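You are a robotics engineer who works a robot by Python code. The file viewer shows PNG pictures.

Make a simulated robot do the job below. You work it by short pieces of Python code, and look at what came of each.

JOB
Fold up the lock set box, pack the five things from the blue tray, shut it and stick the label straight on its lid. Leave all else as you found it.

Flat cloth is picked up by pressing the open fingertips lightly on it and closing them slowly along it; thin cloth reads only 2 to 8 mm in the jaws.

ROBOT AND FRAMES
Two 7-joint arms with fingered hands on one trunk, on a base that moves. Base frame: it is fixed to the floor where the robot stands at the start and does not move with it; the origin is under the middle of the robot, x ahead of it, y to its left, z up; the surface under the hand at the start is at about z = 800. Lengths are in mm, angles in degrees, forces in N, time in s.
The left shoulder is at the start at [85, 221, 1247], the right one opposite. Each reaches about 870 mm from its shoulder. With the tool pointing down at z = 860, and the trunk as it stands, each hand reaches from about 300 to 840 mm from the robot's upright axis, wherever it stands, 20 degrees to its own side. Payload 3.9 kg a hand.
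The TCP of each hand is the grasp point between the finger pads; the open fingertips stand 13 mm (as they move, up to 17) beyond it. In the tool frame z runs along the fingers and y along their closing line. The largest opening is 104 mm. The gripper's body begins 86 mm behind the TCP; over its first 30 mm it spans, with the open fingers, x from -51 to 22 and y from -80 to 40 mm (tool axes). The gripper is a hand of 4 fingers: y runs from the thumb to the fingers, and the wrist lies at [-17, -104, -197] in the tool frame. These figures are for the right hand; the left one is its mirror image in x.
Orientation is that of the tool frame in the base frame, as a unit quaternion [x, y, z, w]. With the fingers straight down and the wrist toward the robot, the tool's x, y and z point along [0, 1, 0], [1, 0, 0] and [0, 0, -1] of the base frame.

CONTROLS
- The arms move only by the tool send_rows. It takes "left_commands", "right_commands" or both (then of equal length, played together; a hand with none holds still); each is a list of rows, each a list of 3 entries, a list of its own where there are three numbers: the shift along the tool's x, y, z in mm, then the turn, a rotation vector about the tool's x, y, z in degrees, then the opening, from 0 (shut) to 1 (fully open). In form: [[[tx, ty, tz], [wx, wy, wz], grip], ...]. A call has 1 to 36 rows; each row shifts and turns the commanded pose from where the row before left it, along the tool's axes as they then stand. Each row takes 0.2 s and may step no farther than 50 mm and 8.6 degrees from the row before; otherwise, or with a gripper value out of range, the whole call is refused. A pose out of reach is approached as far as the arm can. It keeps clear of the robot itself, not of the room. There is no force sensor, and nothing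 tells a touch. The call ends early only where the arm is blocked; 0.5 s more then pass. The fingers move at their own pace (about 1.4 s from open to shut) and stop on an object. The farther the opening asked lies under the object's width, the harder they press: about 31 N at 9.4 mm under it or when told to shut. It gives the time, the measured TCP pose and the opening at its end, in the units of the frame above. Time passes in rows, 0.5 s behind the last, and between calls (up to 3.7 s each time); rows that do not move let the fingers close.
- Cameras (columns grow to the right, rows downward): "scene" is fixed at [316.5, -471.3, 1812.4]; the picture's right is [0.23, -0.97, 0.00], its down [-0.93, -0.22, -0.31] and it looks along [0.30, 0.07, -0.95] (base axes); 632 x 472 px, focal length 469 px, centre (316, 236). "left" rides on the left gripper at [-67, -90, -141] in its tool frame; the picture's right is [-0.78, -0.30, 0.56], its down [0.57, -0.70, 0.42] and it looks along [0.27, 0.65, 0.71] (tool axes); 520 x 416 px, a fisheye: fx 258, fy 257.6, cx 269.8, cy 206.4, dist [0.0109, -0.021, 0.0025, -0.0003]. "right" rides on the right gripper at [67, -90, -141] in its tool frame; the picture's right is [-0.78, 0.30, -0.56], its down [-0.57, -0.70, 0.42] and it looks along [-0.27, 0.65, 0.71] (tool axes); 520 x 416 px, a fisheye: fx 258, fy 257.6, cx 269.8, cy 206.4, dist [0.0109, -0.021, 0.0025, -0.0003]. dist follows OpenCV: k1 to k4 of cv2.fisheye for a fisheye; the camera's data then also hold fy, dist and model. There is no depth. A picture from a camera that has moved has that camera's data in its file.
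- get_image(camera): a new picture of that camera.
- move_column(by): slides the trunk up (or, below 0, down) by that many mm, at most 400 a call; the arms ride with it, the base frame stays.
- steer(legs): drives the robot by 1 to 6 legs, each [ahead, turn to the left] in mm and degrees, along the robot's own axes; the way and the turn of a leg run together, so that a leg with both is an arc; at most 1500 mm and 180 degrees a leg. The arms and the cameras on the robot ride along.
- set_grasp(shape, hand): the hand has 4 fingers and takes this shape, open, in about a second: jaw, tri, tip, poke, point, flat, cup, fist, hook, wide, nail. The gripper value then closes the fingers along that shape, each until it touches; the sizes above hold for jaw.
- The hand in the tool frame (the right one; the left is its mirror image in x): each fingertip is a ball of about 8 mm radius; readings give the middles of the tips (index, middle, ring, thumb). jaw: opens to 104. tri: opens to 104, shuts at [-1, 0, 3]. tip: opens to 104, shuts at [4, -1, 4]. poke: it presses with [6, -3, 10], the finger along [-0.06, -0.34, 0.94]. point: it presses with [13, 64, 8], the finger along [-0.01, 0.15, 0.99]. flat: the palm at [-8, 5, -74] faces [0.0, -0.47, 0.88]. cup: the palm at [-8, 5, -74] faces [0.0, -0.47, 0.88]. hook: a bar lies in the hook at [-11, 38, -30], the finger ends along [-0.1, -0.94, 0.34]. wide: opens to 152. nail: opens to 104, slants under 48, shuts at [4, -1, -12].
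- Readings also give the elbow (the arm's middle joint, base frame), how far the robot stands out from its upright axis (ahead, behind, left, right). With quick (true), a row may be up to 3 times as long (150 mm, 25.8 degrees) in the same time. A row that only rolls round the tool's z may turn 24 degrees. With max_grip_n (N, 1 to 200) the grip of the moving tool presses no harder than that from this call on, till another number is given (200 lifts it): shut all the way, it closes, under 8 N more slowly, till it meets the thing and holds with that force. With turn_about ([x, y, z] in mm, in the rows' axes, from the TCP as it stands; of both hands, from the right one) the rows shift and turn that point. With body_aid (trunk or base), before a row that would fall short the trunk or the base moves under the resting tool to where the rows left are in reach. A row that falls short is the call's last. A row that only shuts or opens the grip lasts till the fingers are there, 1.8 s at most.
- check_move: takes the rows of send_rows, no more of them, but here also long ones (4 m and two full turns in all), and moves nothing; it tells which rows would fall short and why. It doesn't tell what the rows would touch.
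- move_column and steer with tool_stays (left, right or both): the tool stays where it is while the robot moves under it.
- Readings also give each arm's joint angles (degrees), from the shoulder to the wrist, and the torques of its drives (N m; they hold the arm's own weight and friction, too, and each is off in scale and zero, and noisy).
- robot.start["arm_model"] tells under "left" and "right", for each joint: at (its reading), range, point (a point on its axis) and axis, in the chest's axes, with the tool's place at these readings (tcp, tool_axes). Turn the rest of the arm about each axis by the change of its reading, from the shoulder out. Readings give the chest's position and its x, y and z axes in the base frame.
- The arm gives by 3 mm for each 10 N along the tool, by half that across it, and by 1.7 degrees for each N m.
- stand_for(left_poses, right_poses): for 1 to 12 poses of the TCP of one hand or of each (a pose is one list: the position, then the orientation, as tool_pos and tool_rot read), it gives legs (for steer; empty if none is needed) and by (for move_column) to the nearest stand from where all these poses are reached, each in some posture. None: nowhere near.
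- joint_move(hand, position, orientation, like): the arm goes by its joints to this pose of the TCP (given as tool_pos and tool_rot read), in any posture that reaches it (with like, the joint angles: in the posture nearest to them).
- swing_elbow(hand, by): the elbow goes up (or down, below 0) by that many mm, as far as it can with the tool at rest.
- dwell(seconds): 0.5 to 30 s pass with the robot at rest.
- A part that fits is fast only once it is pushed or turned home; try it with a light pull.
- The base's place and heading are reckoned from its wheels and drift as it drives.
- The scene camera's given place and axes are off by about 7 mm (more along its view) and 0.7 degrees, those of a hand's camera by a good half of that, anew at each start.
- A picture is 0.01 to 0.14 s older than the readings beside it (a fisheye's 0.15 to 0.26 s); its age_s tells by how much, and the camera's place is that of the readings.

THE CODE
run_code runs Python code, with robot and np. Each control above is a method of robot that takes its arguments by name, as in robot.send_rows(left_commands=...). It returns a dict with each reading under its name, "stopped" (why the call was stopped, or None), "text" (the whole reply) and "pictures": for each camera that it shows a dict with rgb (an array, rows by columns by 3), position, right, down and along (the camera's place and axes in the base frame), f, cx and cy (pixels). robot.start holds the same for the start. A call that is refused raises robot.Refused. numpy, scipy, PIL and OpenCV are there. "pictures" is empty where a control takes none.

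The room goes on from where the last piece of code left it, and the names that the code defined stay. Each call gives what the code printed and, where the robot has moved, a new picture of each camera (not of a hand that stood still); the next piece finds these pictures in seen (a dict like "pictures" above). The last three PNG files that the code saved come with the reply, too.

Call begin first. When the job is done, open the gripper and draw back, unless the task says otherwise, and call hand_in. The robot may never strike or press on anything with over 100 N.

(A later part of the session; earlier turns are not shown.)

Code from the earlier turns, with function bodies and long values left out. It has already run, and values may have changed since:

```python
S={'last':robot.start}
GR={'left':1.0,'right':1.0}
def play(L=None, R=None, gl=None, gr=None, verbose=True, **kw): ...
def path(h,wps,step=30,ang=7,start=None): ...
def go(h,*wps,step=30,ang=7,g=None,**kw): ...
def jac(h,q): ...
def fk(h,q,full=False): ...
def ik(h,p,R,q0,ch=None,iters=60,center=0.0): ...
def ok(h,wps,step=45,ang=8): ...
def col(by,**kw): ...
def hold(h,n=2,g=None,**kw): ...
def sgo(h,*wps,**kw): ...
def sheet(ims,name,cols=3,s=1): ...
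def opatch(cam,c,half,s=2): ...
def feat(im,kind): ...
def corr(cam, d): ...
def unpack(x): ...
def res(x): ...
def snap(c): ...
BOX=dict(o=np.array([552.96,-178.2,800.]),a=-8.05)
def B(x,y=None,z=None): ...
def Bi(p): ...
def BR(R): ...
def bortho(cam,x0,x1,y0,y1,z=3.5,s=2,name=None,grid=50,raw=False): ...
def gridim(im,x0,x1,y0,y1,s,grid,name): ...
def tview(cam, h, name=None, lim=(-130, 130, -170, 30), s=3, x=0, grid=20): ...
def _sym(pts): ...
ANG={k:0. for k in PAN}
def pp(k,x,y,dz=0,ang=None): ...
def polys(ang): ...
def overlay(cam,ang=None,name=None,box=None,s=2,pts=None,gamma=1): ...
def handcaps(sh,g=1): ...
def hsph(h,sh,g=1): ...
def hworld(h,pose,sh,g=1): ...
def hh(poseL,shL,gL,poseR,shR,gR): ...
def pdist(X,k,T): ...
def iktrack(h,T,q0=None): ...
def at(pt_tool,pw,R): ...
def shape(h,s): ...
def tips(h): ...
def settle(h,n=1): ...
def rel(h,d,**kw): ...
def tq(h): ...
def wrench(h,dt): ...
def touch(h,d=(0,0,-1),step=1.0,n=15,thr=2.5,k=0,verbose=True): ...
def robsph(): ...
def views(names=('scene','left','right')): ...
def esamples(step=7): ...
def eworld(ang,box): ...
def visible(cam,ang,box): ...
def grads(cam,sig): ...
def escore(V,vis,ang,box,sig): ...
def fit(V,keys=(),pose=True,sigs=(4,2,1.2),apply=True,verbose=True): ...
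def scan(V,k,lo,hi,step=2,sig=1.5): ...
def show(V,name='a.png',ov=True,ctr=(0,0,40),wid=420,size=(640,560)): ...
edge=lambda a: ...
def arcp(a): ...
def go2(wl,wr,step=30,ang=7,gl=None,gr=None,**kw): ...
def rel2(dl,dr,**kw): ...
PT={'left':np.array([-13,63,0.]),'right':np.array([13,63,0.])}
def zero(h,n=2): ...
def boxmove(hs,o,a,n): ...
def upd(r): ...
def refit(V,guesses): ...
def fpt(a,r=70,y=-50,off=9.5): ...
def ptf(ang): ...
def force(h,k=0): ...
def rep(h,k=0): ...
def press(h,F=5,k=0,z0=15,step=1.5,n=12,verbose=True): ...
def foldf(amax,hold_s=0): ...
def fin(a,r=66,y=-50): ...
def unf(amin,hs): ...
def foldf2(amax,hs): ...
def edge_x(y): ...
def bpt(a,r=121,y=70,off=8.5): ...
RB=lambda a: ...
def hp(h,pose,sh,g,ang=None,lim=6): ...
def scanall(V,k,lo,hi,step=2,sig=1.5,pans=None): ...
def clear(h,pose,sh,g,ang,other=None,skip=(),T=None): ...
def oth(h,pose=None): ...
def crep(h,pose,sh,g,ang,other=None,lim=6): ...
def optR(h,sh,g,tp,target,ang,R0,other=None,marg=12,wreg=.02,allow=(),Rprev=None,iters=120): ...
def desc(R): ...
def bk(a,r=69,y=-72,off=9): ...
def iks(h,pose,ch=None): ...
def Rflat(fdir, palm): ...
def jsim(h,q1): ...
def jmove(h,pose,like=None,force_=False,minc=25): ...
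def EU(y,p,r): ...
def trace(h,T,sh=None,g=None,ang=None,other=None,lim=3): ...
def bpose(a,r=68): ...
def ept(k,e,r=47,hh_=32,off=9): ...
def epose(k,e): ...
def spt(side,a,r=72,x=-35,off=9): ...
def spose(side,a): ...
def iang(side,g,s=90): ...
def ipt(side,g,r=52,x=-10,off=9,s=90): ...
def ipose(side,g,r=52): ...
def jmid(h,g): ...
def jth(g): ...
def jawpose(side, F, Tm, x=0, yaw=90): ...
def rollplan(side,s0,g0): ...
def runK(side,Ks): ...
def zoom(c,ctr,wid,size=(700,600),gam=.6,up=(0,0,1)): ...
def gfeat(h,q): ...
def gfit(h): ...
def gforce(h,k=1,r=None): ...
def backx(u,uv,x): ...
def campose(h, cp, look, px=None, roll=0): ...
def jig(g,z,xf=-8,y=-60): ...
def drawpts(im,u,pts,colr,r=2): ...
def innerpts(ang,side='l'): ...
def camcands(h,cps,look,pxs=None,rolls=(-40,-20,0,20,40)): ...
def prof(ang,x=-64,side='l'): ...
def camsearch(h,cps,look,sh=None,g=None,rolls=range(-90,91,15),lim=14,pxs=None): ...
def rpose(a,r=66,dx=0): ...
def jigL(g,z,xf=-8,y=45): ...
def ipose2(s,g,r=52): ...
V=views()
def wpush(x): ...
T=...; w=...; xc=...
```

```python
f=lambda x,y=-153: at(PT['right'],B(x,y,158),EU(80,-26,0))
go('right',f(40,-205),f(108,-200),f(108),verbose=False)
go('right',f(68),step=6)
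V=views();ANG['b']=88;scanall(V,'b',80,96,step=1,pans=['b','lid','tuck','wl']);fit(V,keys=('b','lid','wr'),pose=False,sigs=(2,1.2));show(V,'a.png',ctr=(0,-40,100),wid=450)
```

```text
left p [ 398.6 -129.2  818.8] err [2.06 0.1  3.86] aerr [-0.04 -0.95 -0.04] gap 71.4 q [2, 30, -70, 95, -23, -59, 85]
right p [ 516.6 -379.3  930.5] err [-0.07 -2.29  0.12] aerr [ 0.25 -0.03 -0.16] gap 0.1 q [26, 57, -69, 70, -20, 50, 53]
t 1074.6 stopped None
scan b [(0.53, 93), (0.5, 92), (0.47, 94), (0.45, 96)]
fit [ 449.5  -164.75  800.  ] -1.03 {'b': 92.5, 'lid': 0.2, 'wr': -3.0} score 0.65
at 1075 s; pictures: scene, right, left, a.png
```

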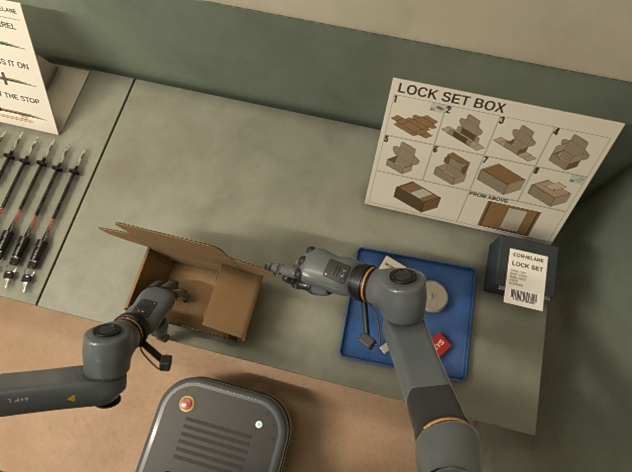

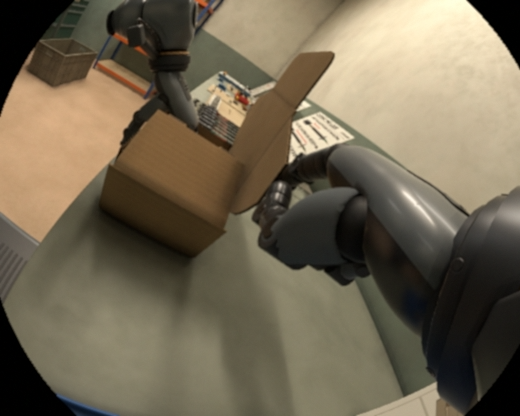

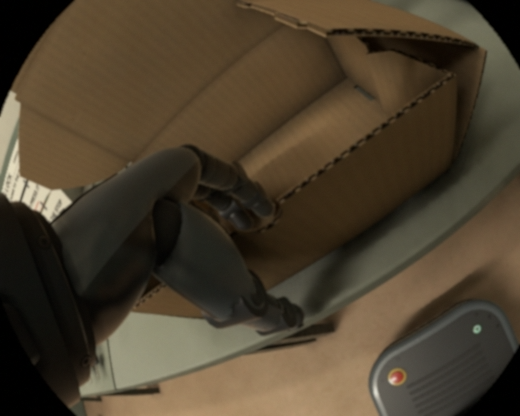

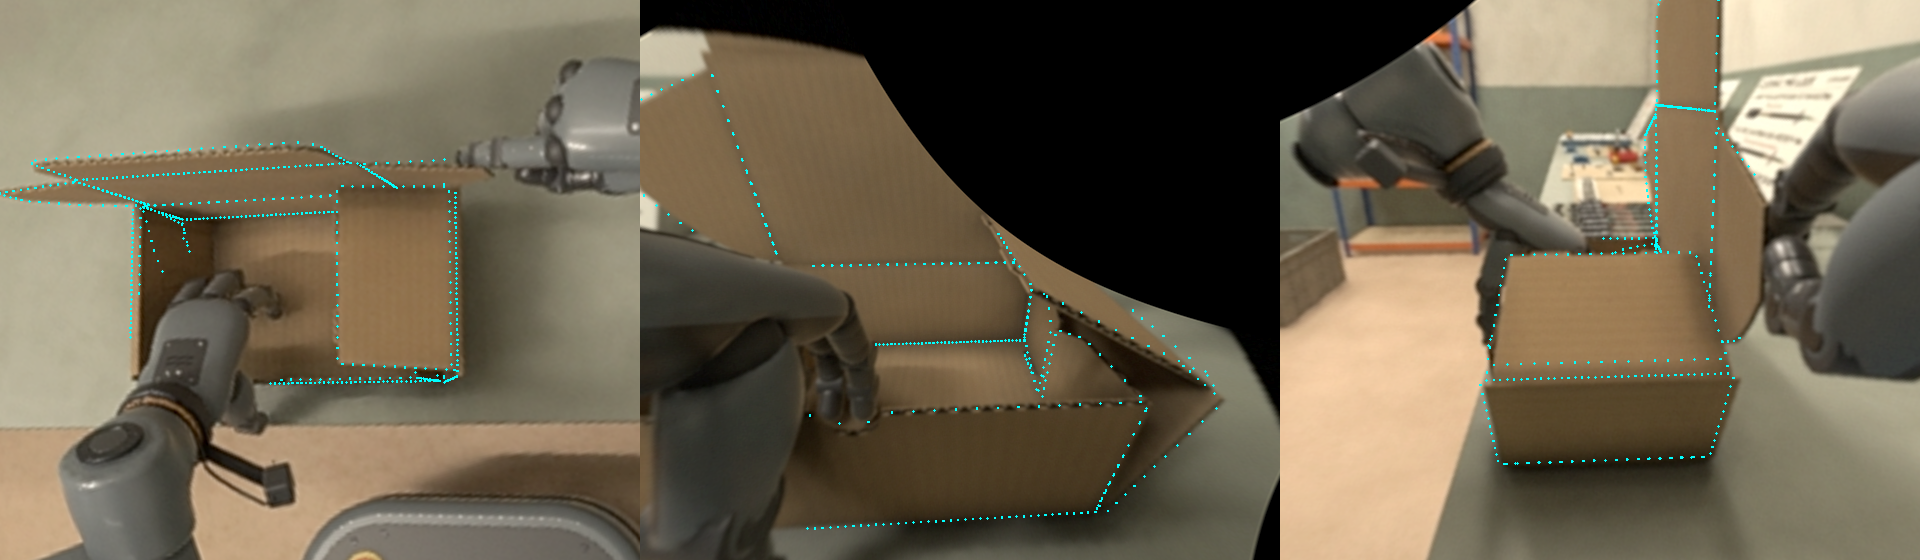

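```python
upd(robot.dwell(seconds=25))
go('right',f(102),step=5,verbose=False);go('right',f(102,-205),verbose=False)
V=views();ANG.update(b=88,lid=0,wr=0);scanall(V,'b',80,96,step=1,pans=['b','lid','tuck','wl']);fit(V,keys=('b','f','sr','ir'),sigs=(2,1.2));show(V,'a.png',ctr=(0,-40,100),wid=450)
K=rollplan('r',ANG['sr'],ANG['pr']+ANG['ir'])
for f_,t_,s_,g_ in K:
    P_,gg=jawpose('r',f_,t_);q,e=ik('right',*P_,[40,60,-90,90,-50,25,90],center=.2)[:2]
    print(round(s_),round(g_),f_.round(),t_.round(),round(gg,2),np.round(desc(P_[1])),crep('right',P_,'jaw',gg,iang('r',g_,s_),oth('right'),lim=5),q.round(),round(e,1))
```

```text
scan b [(0.53, 91), (0.5, 92), (0.46, 90), (0.41, 93)]
fit [ 450.2 -165.7  800. ] -0.95 {'b': 91.2, 'f': 88.7, 'sr': 71.4, 'ir': 41.6} score 0.67
71 82 [ 96. 133.] [187.  91.] 0.8 [ 90. -25.   0.] [] [ 21.  56. -68.  81. -34.  46.  56.] 0.0
71 82 [ 90. 120.] [180.  78.] 0.8 [ 90. -25.   0.] ['index-ir:0', 'middle-ir:-0', 'ring-ir:4'] [ 21.  54. -68.  78. -34.  46.  56.] 0.0
81 88 [ 68. 109.] [158.  67.] 0.8 [ 90. -25.   0.] ['index-ir:-0', 'middle-ir:-1', 'ring-ir:3'] [ 21.  50. -69.  76. -35.  45.  56.] 0.0
90 95 [50. 95.] [140.  53.] 0.8 [ 90. -25.   0.] ['index-ir:-1', 'middle-ir:-1', 'ring-ir:3'] [ 21.  46. -69.  73. -36.  44.  56.] 0.0
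90 100 [49. 90.] [118.  66.] 0.54 [ 90. -20.   0.] ['thumb-sr:1', 'index-ir:-1', 'middle-ir:-1', 'ring-ir:3'] [ 25.  48. -72.  78. -42.  38.  64.] 0.0
90 112 [50. 79.] [118.  63.] 0.51 [ 90. -13.   0.] ['thumb-sr:1', 'index-ir:-1', 'middle-ir:-1', 'ring-ir:3'] [ 29.  48. -77.  79. -49.  33.  74.] 0.0
90 124 [53. 67.] [118.  59.] 0.47 [90. -7.  0.] ['thumb-sr:1', 'index-ir:-1', 'middle-ir:-1', 'ring-ir:2'] [ 34.  48. -81.  79. -56.  30.  83.] 0.0
90 136 [58. 57.] [118.  55.] 0.41 [90. -2.  0.] ['thumb-sr:0', 'index-ir:-1', 'middle-ir:-1', 'ring-ir:2'] [ 38.  48. -86.  79. -63.  28.  93.] 0.0
90 148 [65. 48.] [118.  50.] 0.35 [90.  2.  0.] ['thumb-sr:0', 'index-ir:-1', 'middle-ir:-1', 'ring-ir:2'] [ 42.  47. -90.  79. -68.  27. 101.] 0.0
90 158 [73. 42.] [118.  45.] 0.28 [90.  4.  0.] ['thumb-sr:0', 'index-ir:-1', 'middle-ir:-1', 'ring-ir:1'] [ 43.  46. -91.  78. -71.  27. 104.] 0.0
90 166 [79. 38.] [118.  42.] 0.22 [90.  6.  0.] ['thumb-sr:-0', 'index-ir:-1', 'middle-ir:-1', 'ring-ir:1'] [ 45.  45. -92.  78. -74.  27. 108.] 0.0
90 174 [86. 35.] [118.  40.] 0.16 [90.  9.  0.] ['index-efr:3', 'middle-efr:3', 'middle-ebr:3', 'ring-ebr:4', 'thumb-sr:-0', 'index-ir:-1', 'middle-ir:-1', 'ring-ir:0'] [ 47.  44. -94.  77. -79.  28. 115.] 0.0
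at 1102 s; pictures: scene, right, a.png
```

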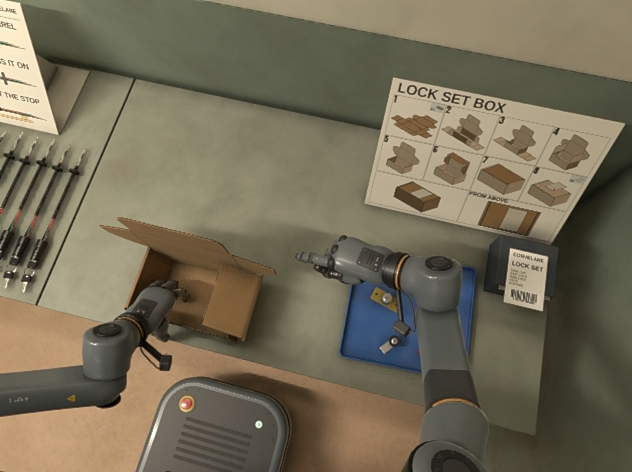

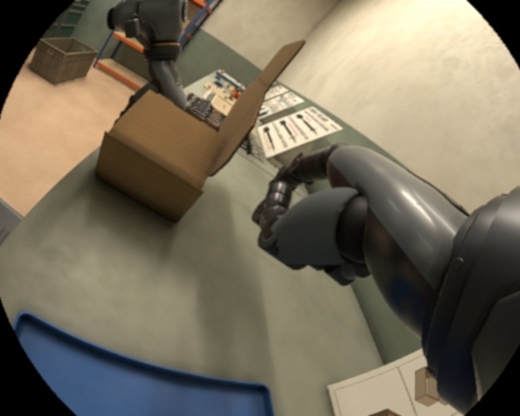

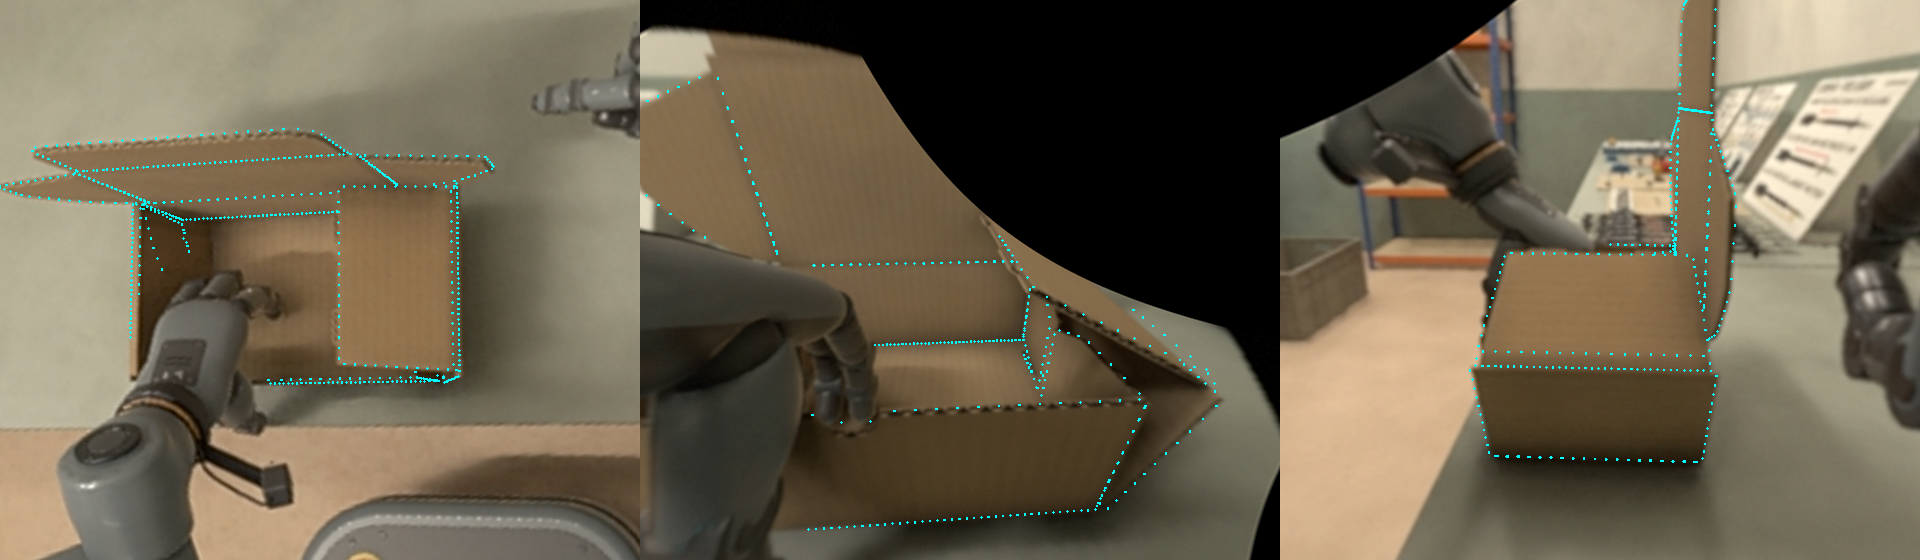

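```python
def runK2(side,Ks,x=-6,F=15):
    h='left' if side=='l' else 'right'
    for f_,t,_,_ in Ks:
        pose,gg=jawpose(side,f_,t,x=x);T=path(h,[pose],step=7,ang=3);n=len(T)
        if abs(gg-GR[h])<.03: gs=[GR[h]]*n
        elif abs(gg-GR[h])/n>.035: gs=list(np.linspace(GR[h],gg,n+1)[1:])
        else: gs=[gg]*n
        play(**({'L':T,'gl':gs} if h=='left' else {'R':T,'gr':gs}),verbose=False,max_grip_n=F)
    tp=tips(h);print('tips',tp[1].round(1),tp[3].round(1),'want',f_.round(1),t,'gap',S['last'][h+'_finger_gap'])
P0,g0=jawpose('r',K[0][0],K[0][1],x=-6)
w=[(P0[0]+[0,-70,30],P0[1])]
print(trace('right',path('right',w),sh='jaw',g=1))
sgo('right',*w,verbose=False);shape('right','jaw');hold('right',1,g=g0,verbose=False)
print(trace('right',path('right',[P0])))
go('right',P0,verbose=False)
K2=[(f_,t_+[1,0] if i>=4 else t_,s_,g_) for i,(f_,t_,s_,g_) in enumerate(K)]
runK2('r',K2[1:7])
V=views();ANG.update(sr=89,pr=60,ir=60);fit(V,keys=('b','f','sr','ir'),sigs=(3,2,1.2));show(V,'a.png',ctr=(0,-80,60),wid=300)
```

```text
{}
{}
tips [ -4.3 -53.6  68.5] [ -15.9 -117.8   60.2] want [53.1 67.3] [118.5  59. ] gap 48.1
fit [ 450.3  -166.85  800.  ] -1.09 {'b': 91.4, 'f': 86.1, 'sr': 90.0, 'ir': 56.3} score 0.65
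at 1113 s; pictures: scene, right, left, a.png
```

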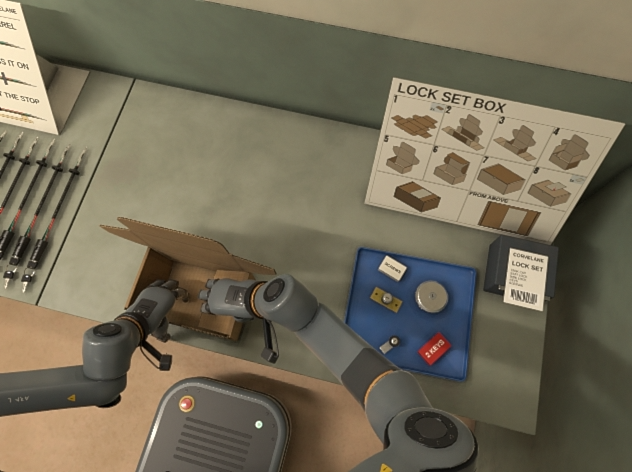

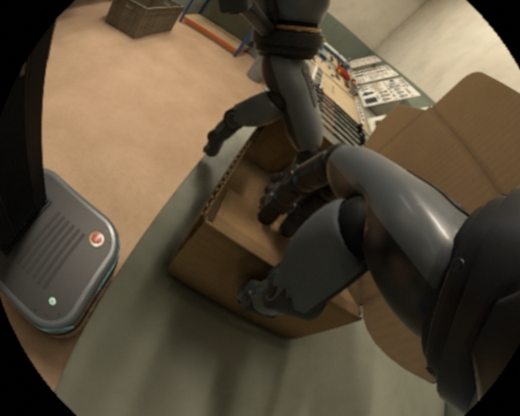

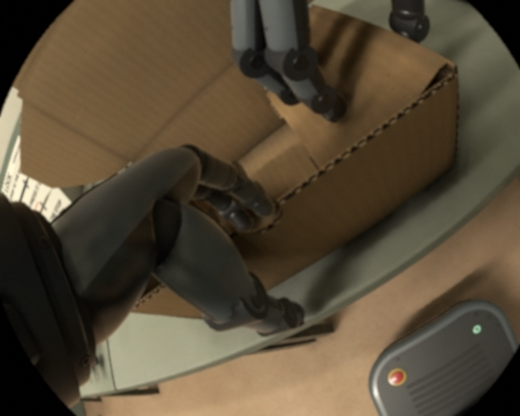

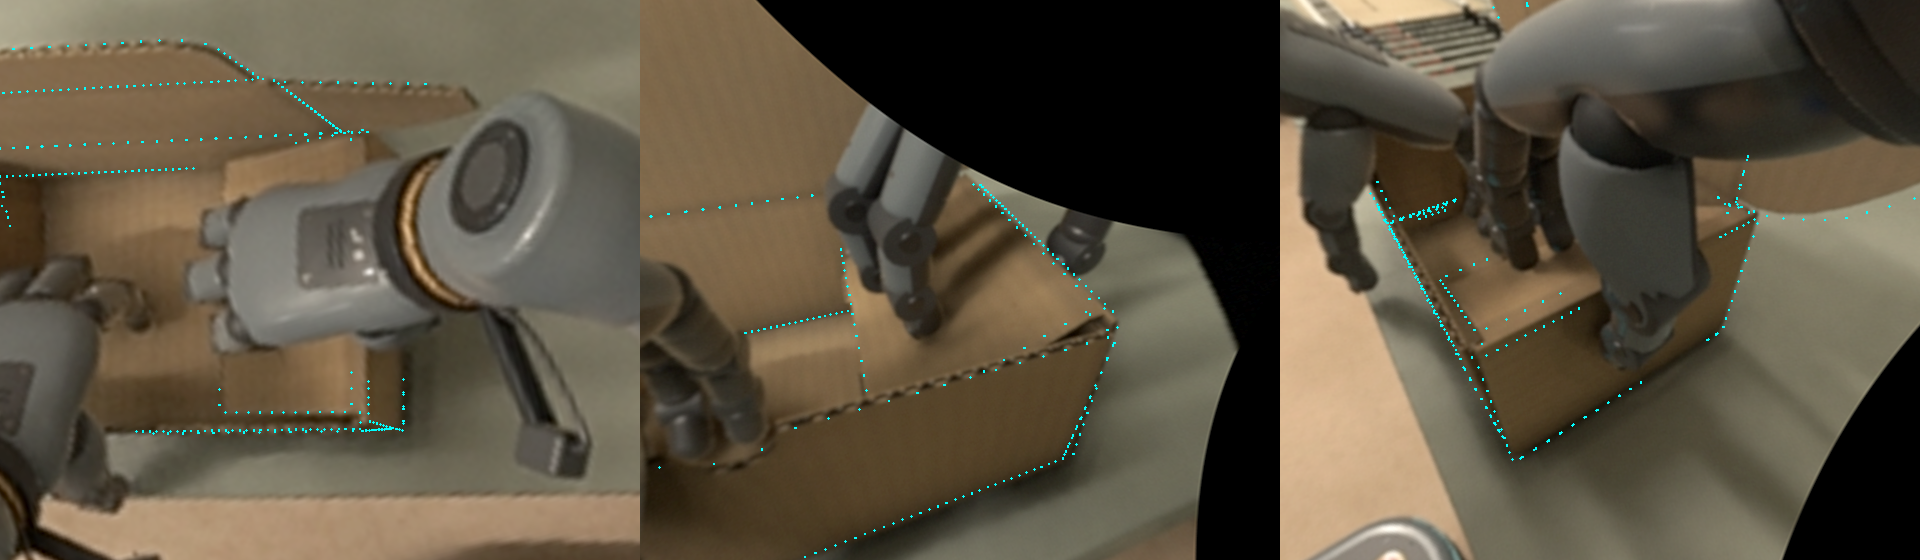

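```python
runK2('r',K2[7:10])
V=views();ANG.update(sr=89,pr=76,ir=76);fit(V,keys=('b','f','sr','ir'),sigs=(3,2,1.2));show(V,'a.png',ctr=(0,-80,60),wid=300)
sheet([zoom(V[1],(-62,-103,84),70,(640,560)),zoom(V[2],(-62,-103,84),70,(640,560)),zoom(V[1],(20,-90,20),150,(640,560))],'b.png')
```

```text
tips [ -4.4 -70.9  42.5] [ -16.5 -117.    46.8] want [72.6 41.9] [118.5  45. ] gap 34.0
fit [ 449.7  -168.65  800.  ] -0.8 {'b': 91.4, 'f': 87.8, 'sr': 91.8, 'ir': 86.5} score 0.66
at 1116 s; pictures: scene, right, a.png, b.png
```

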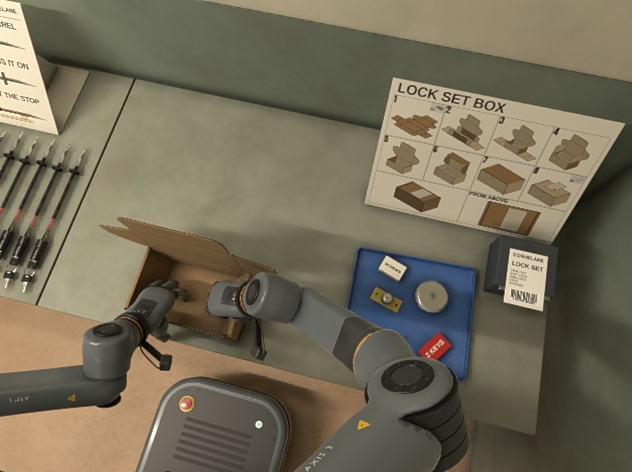

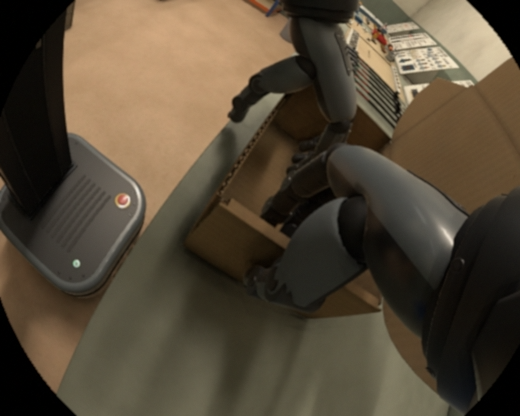

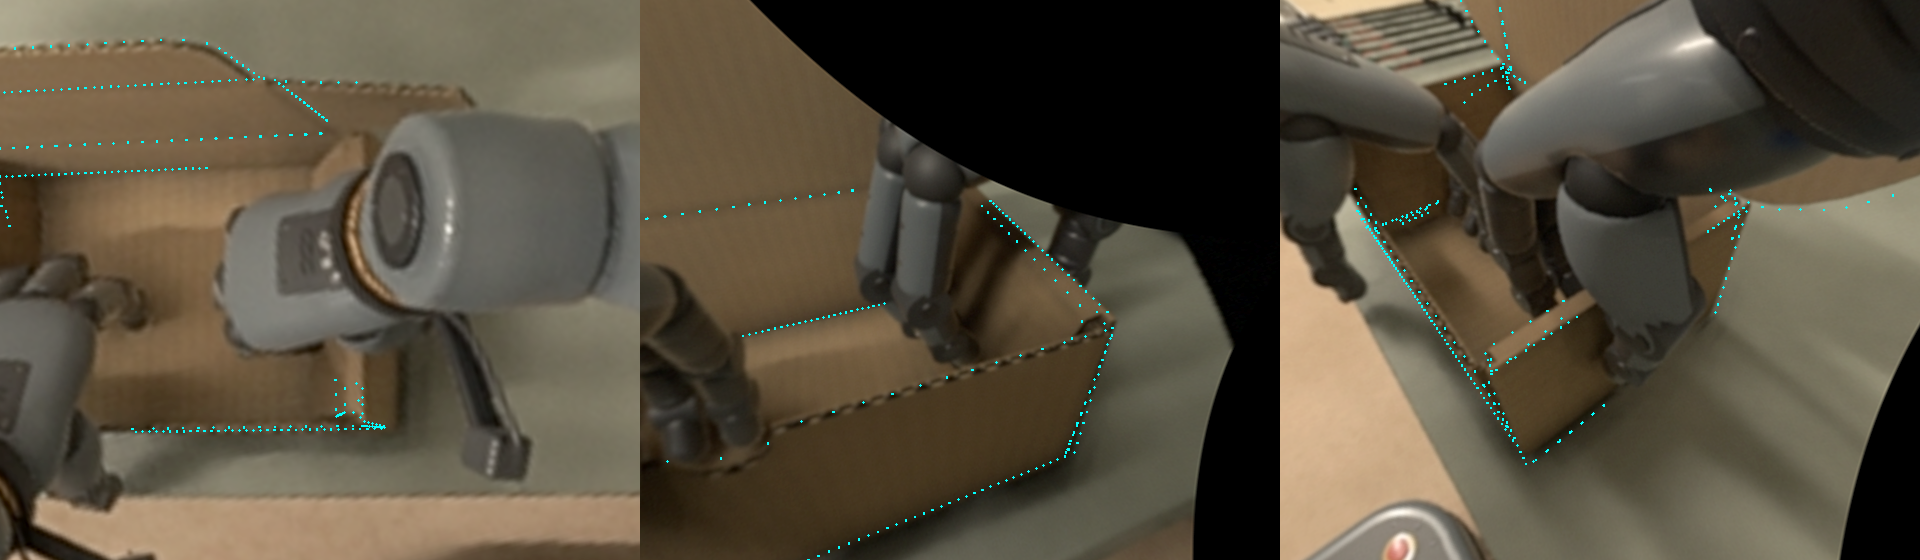

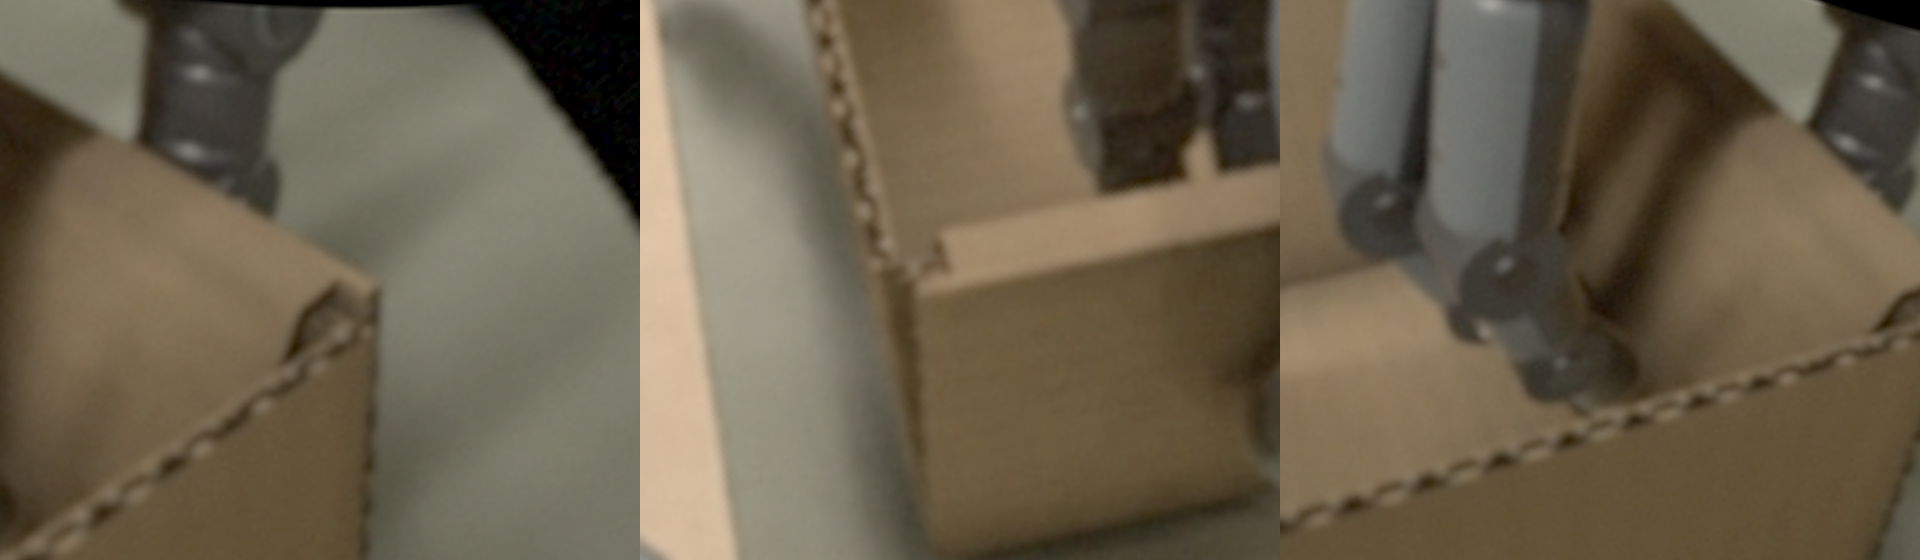

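```python
BOX['o'][1]=-167.;
runK2('r',K2[10:12]+[(np.array([91.,34]),np.array([117.5,38.]),90,180)])
hold('right',2,g=0,max_grip_n=15)
print(tips('right').round(1),gforce('right',1).round(1))
V=views();ANG.update(sr=90,pr=88,ir=90);fit(V,keys=('b','f','sr'),sigs=(2,1.2));show(V,'a.png',ctr=(0,-80,60),wid=300)
sheet([zoom(V[1],(-62,-103,84),70,(640,560)),zoom(V[2],(-62,-103,84),70,(640,560)),zoom(V[1],(20,-90,20),150,(640,560))],'b.png')
```

```text
tips [ -5.4 -81.5  40. ] [ -17.2 -114.8   46.3] want [91. 34.] [117.5  38. ] gap 23.3
left p [ 399.5 -130.   818.4] err [ 2.96 -0.7   3.46] aerr [-0.28 -1.03 -0.11] gap 68.5 q [2, 30, -70, 94, -23, -59, 85]
right p [ 431.5 -267.3  846. ] err [0.24 2.88 6.08] aerr [ 0.56 -0.3  -0.1 ] gap 23.3 q [59, 44, -115, 81, -53, 15, 101]
t 1119.2 stopped None
[[ -25.8  -82.3   39. ]
 [  -5.3  -81.5   40. ]
 [  13.7  -82.2   43.5]
 [ -17.1 -114.8   46.3]] [-0.2  6.1 13.1]
fit [ 450.05 -168.5   800.  ] -1.42 {'b': 91.1, 'f': 86.8, 'sr': 90.9} score 0.64
at 1119 s; pictures: scene, right, a.png, b.png
```

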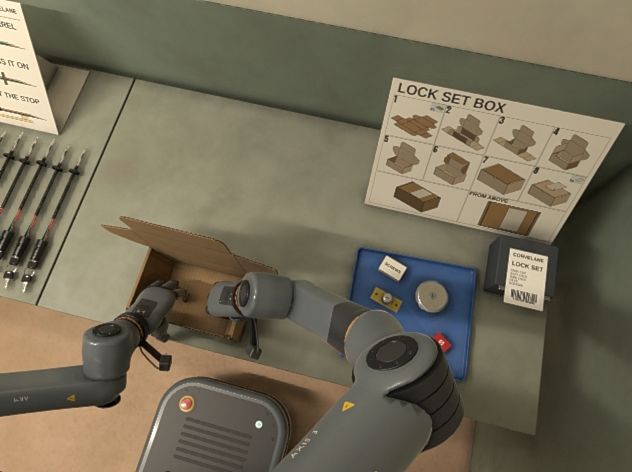

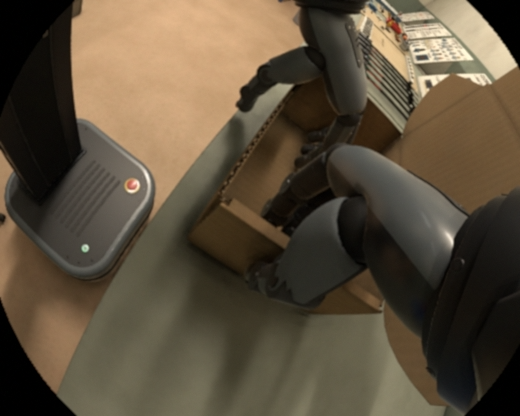

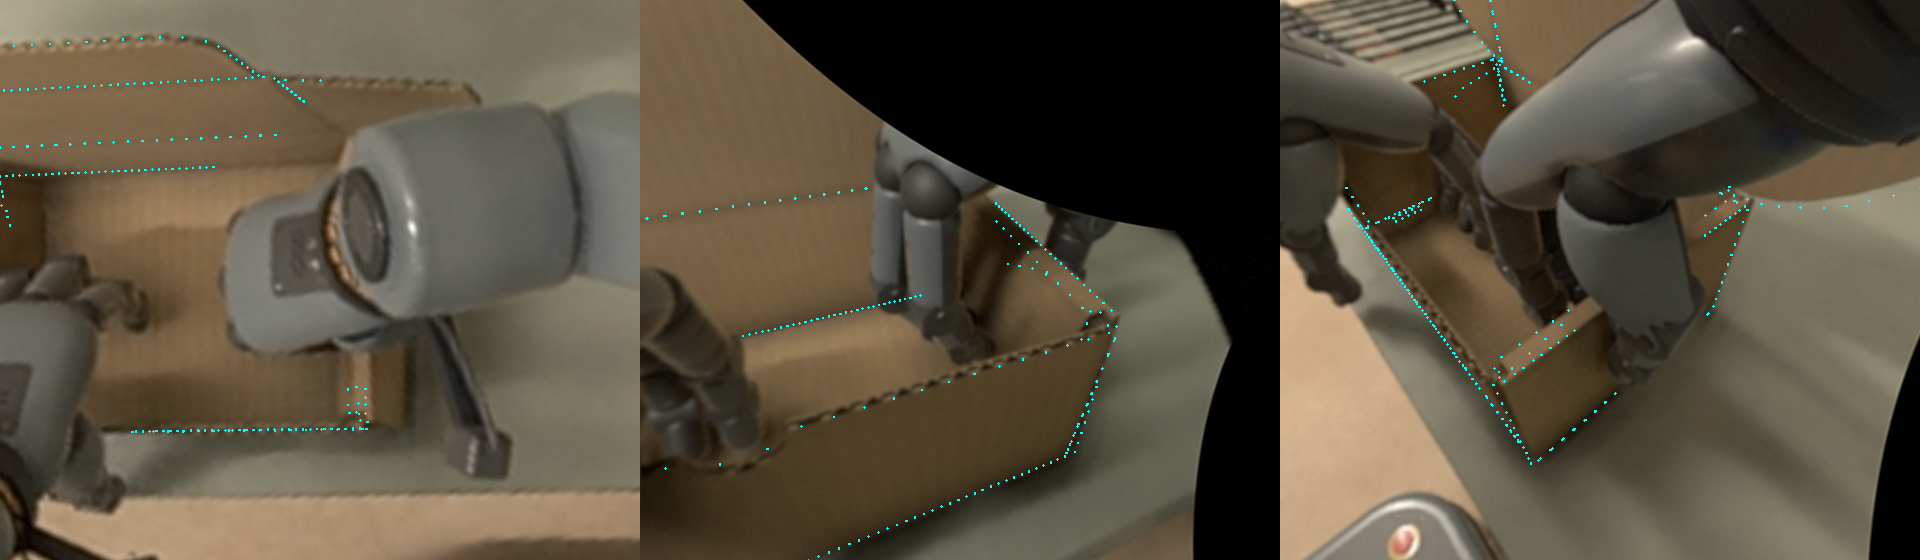

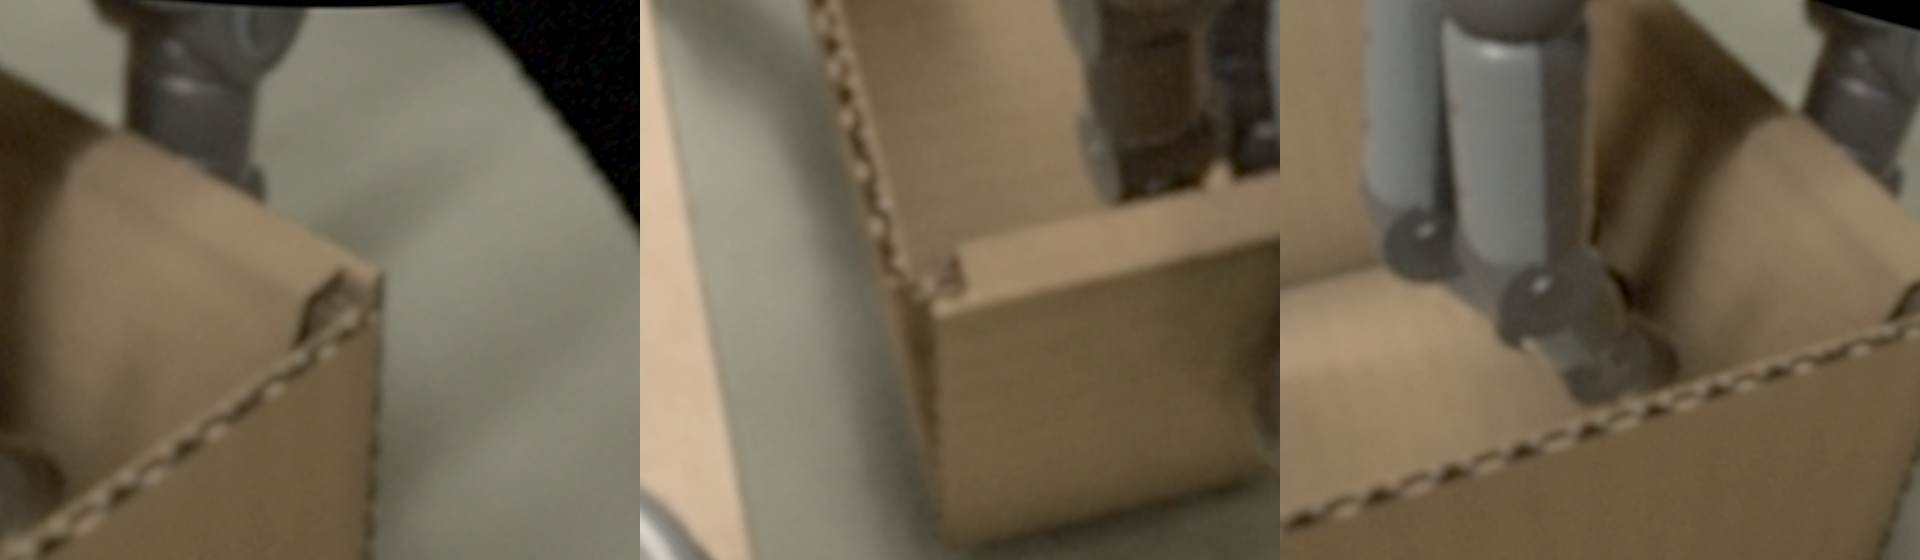

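```python
rel('right',[0,-1,6.5],verbose=False);hold('right',1,verbose=False)
print(tips('right').round(1),gforce('right',1).round(1),S['last']['right_finger_gap'])
hold('right',2,g=0,max_grip_n=25)
print(tips('right').round(1),gforce('right',1).round(1))
V=views()
sheet([zoom(V[1],(-62,-103,84),70,(640,560)),zoom(V[2],(-62,-103,84),70,(640,560)),zoom(V[1],(20,-90,20),150,(640,560))],'b.png')
```

```text
[[ -26.8  -85.5   39.8]
 [  -6.2  -85.6   40.3]
 [  12.9  -86.1   43.7]
 [ -17.6 -119.1   46.4]] [ 0.3  2.6 -0.9] 22.8
left p [ 398.  -130.5  819. ] err [ 1.46 -1.2   4.06] aerr [-0.12 -1.03 -0.04] gap 71.1 q [2, 30, -70, 94, -23, -59, 85]
right p [ 430.8 -275.5  845.6] err [-0.43 -4.32 -0.82] aerr [ 0.67 -0.3  -0.1 ] gap 17.6 q [59, 45, -115, 82, -53, 15, 101]
t 1121.4 stopped None
[[ -24.8  -91.9   41.4]
 [  -5.9  -91.8   40.7]
 [  14.4  -91.3   43.7]
 [ -16.7 -119.7   46.2]] [ 0.2 -1.3 -2.6]
at 1122 s; pictures: scene, right, b.png
```

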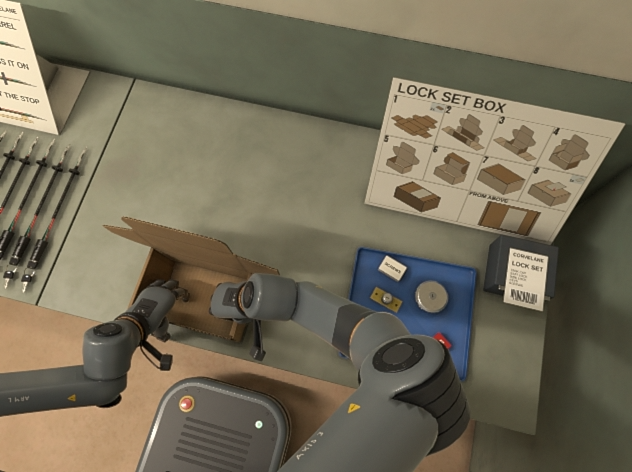

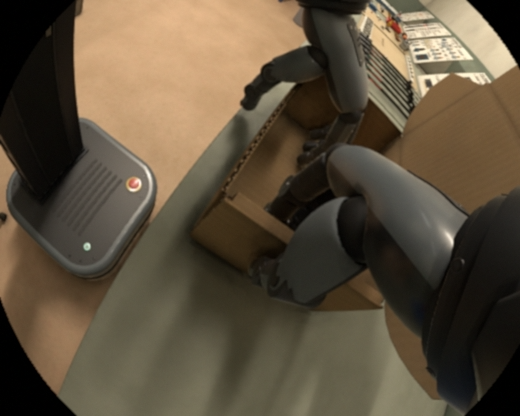

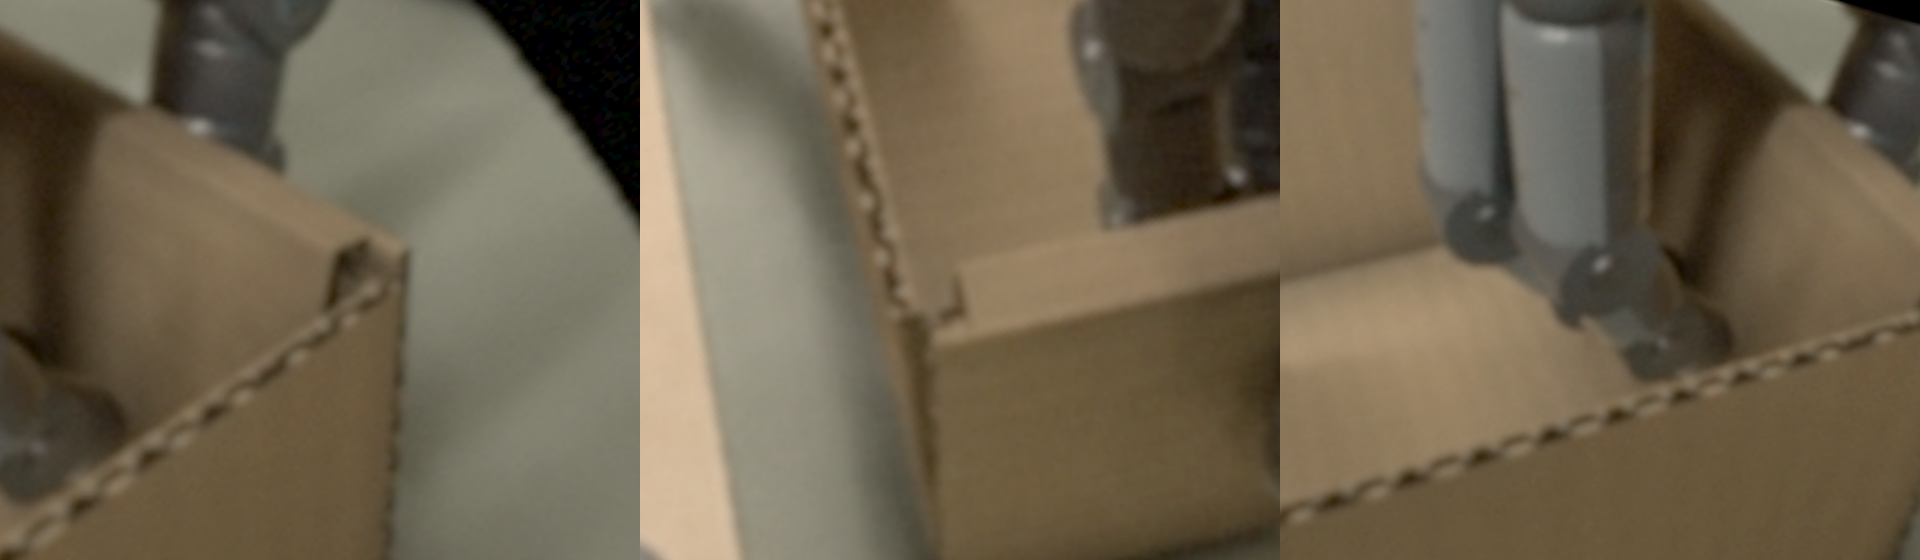

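```python
hold('right',3,g=0,max_grip_n=32)
print(tips('right').round(1),gforce('right',1).round(1),S['last']['right_fingertips'])
V=views();fit(V,keys=('b','f','sr'),sigs=(2,1.2))
sheet([zoom(V[1],(-62,-103,84),70,(640,560)),zoom(V[2],(-62,-103,84),70,(640,560)),zoom(V[1],(40,-98,5),100,(640,560),gam=.45)],'b.png')
```

```text
left p [ 399.  -127.9  817.7] err [2.46 1.4  2.76] aerr [ 0.13 -1.11  0.04] gap 68.5 q [2, 30, -69, 94, -23, -59, 85]
right p [ 430.9 -275.9  845.8] err [-0.33 -4.72 -0.62] aerr [ 0.44 -0.06 -0.  ] gap 9.5 q [59, 45, -115, 82, -53, 15, 101]
t 1122.9 stopped None
[[ -23.9  -96.5   40.8]
 [  -5.7  -96.1   42.1]
 [  14.1  -94.1   45.5]
 [ -16.1 -116.3   46. ]] [ 0.1 -2.  -4.3] [[7.3, 12.0, 3.3], [-10.9, 12.0, 2.0], [-30.7, 13.3, -1.6], [-0.3, -8.4, 1.0]]
fit [ 450.8 -170.4  800. ] -1.32 {'b': 90.8, 'f': 86.3, 'sr': 91.9} score 0.65
at 1123 s; pictures: scene, right, b.png
```

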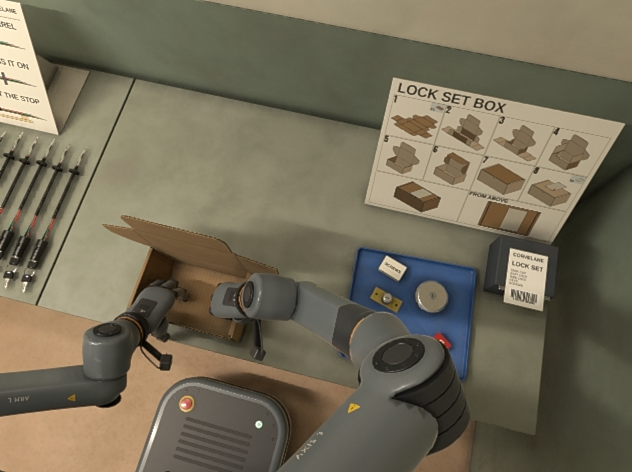

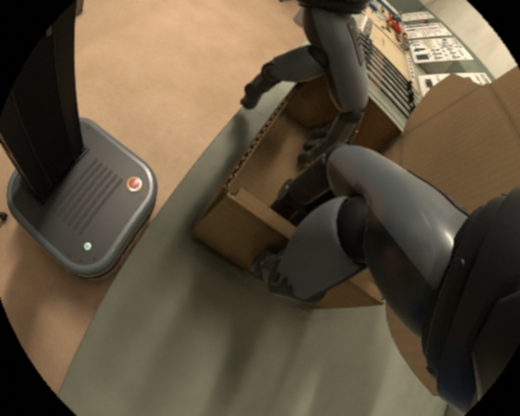

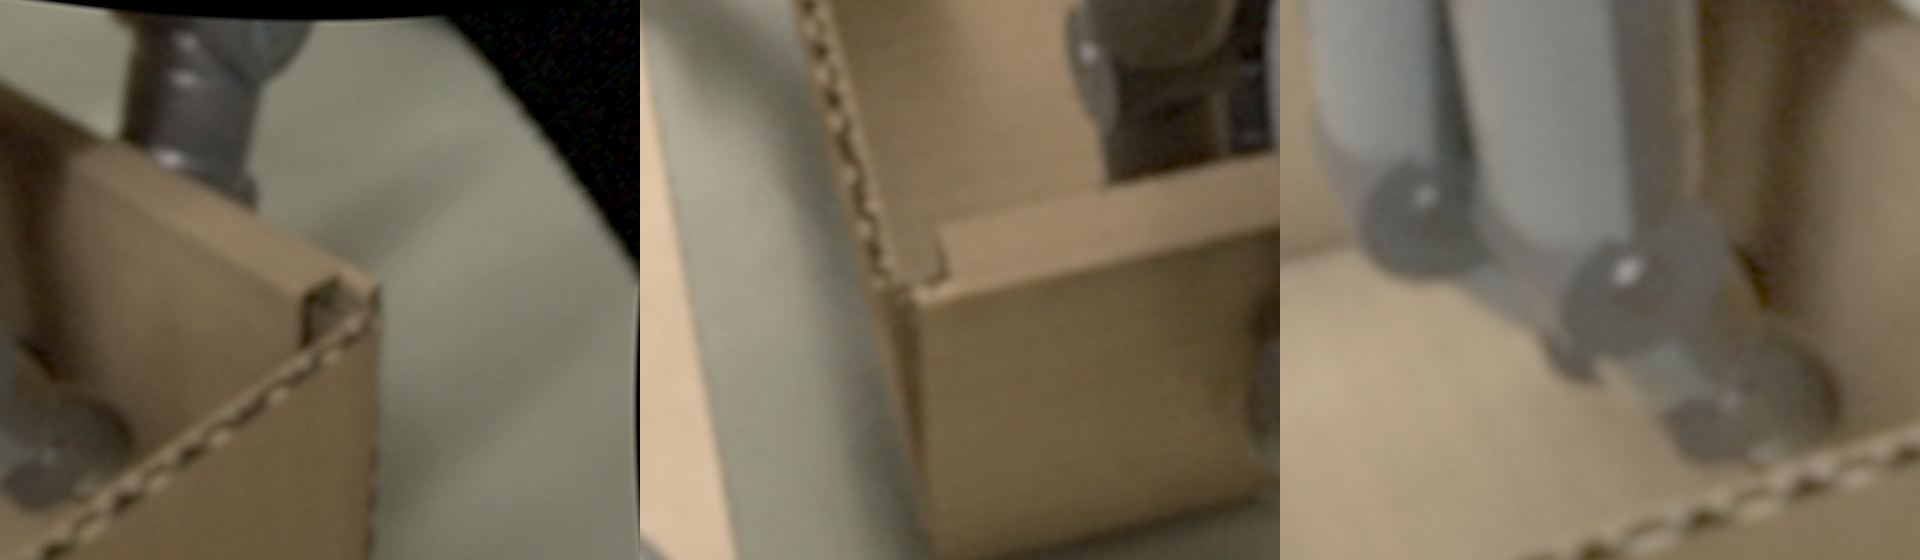

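```python
rel('right',[0,-2,-5],verbose=False);hold('right',1,verbose=False);print(gforce('right',1).round(1))
upd(robot.dwell(seconds=20));print(tips('right').round(1),gforce('right',1).round(1))
rel('right',[0,0,4],verbose=False)
hold('right',1,g=.5,max_grip_n=15,verbose=False);hold('right',1,verbose=False)
V=views();ANG.update(pr=80,ir=100);fit(V,keys=('b','f','sr'),sigs=(2,1.2))
rel('right',[0,-10,90])
V=views()
sheet([zoom(V[1],(-62,-103,84),70,(640,560)),zoom(V[2],(-62,-103,84),70,(640,560)),zoom(V[1],(40,-98,15),120,(640,560),gam=.45)],'b.png')
```

```text
[-1.5 -2.9  8.6]
[[ -26.2  -93.8   41.3]
 [  -7.7  -93.4   41.3]
 [  11.2  -92.    43.5]
 [ -17.7 -113.2   44.6]] [-1.6 -2.3  8.3]
fit [ 450.3  -172.55  800.  ] -0.94 {'b': 90.7, 'f': 87.5, 'sr': 93.0} score 0.65
left p [ 399.7 -129.4  819.1] err [ 3.16 -0.1   4.16] aerr [ 0.05 -1.03  0.04] gap 67.2 q [2, 30, -69, 94, -23, -59, 85]
right p [ 430.7 -283.   934.7] err [-0.32  0.18 -0.72] aerr [ 0.32 -0.29  0.02] gap 51.6 q [74, 54, -121, 98, -55, 15, 110]
t 1148.7 stopped None
at 1149 s; pictures: scene, right, b.png
```

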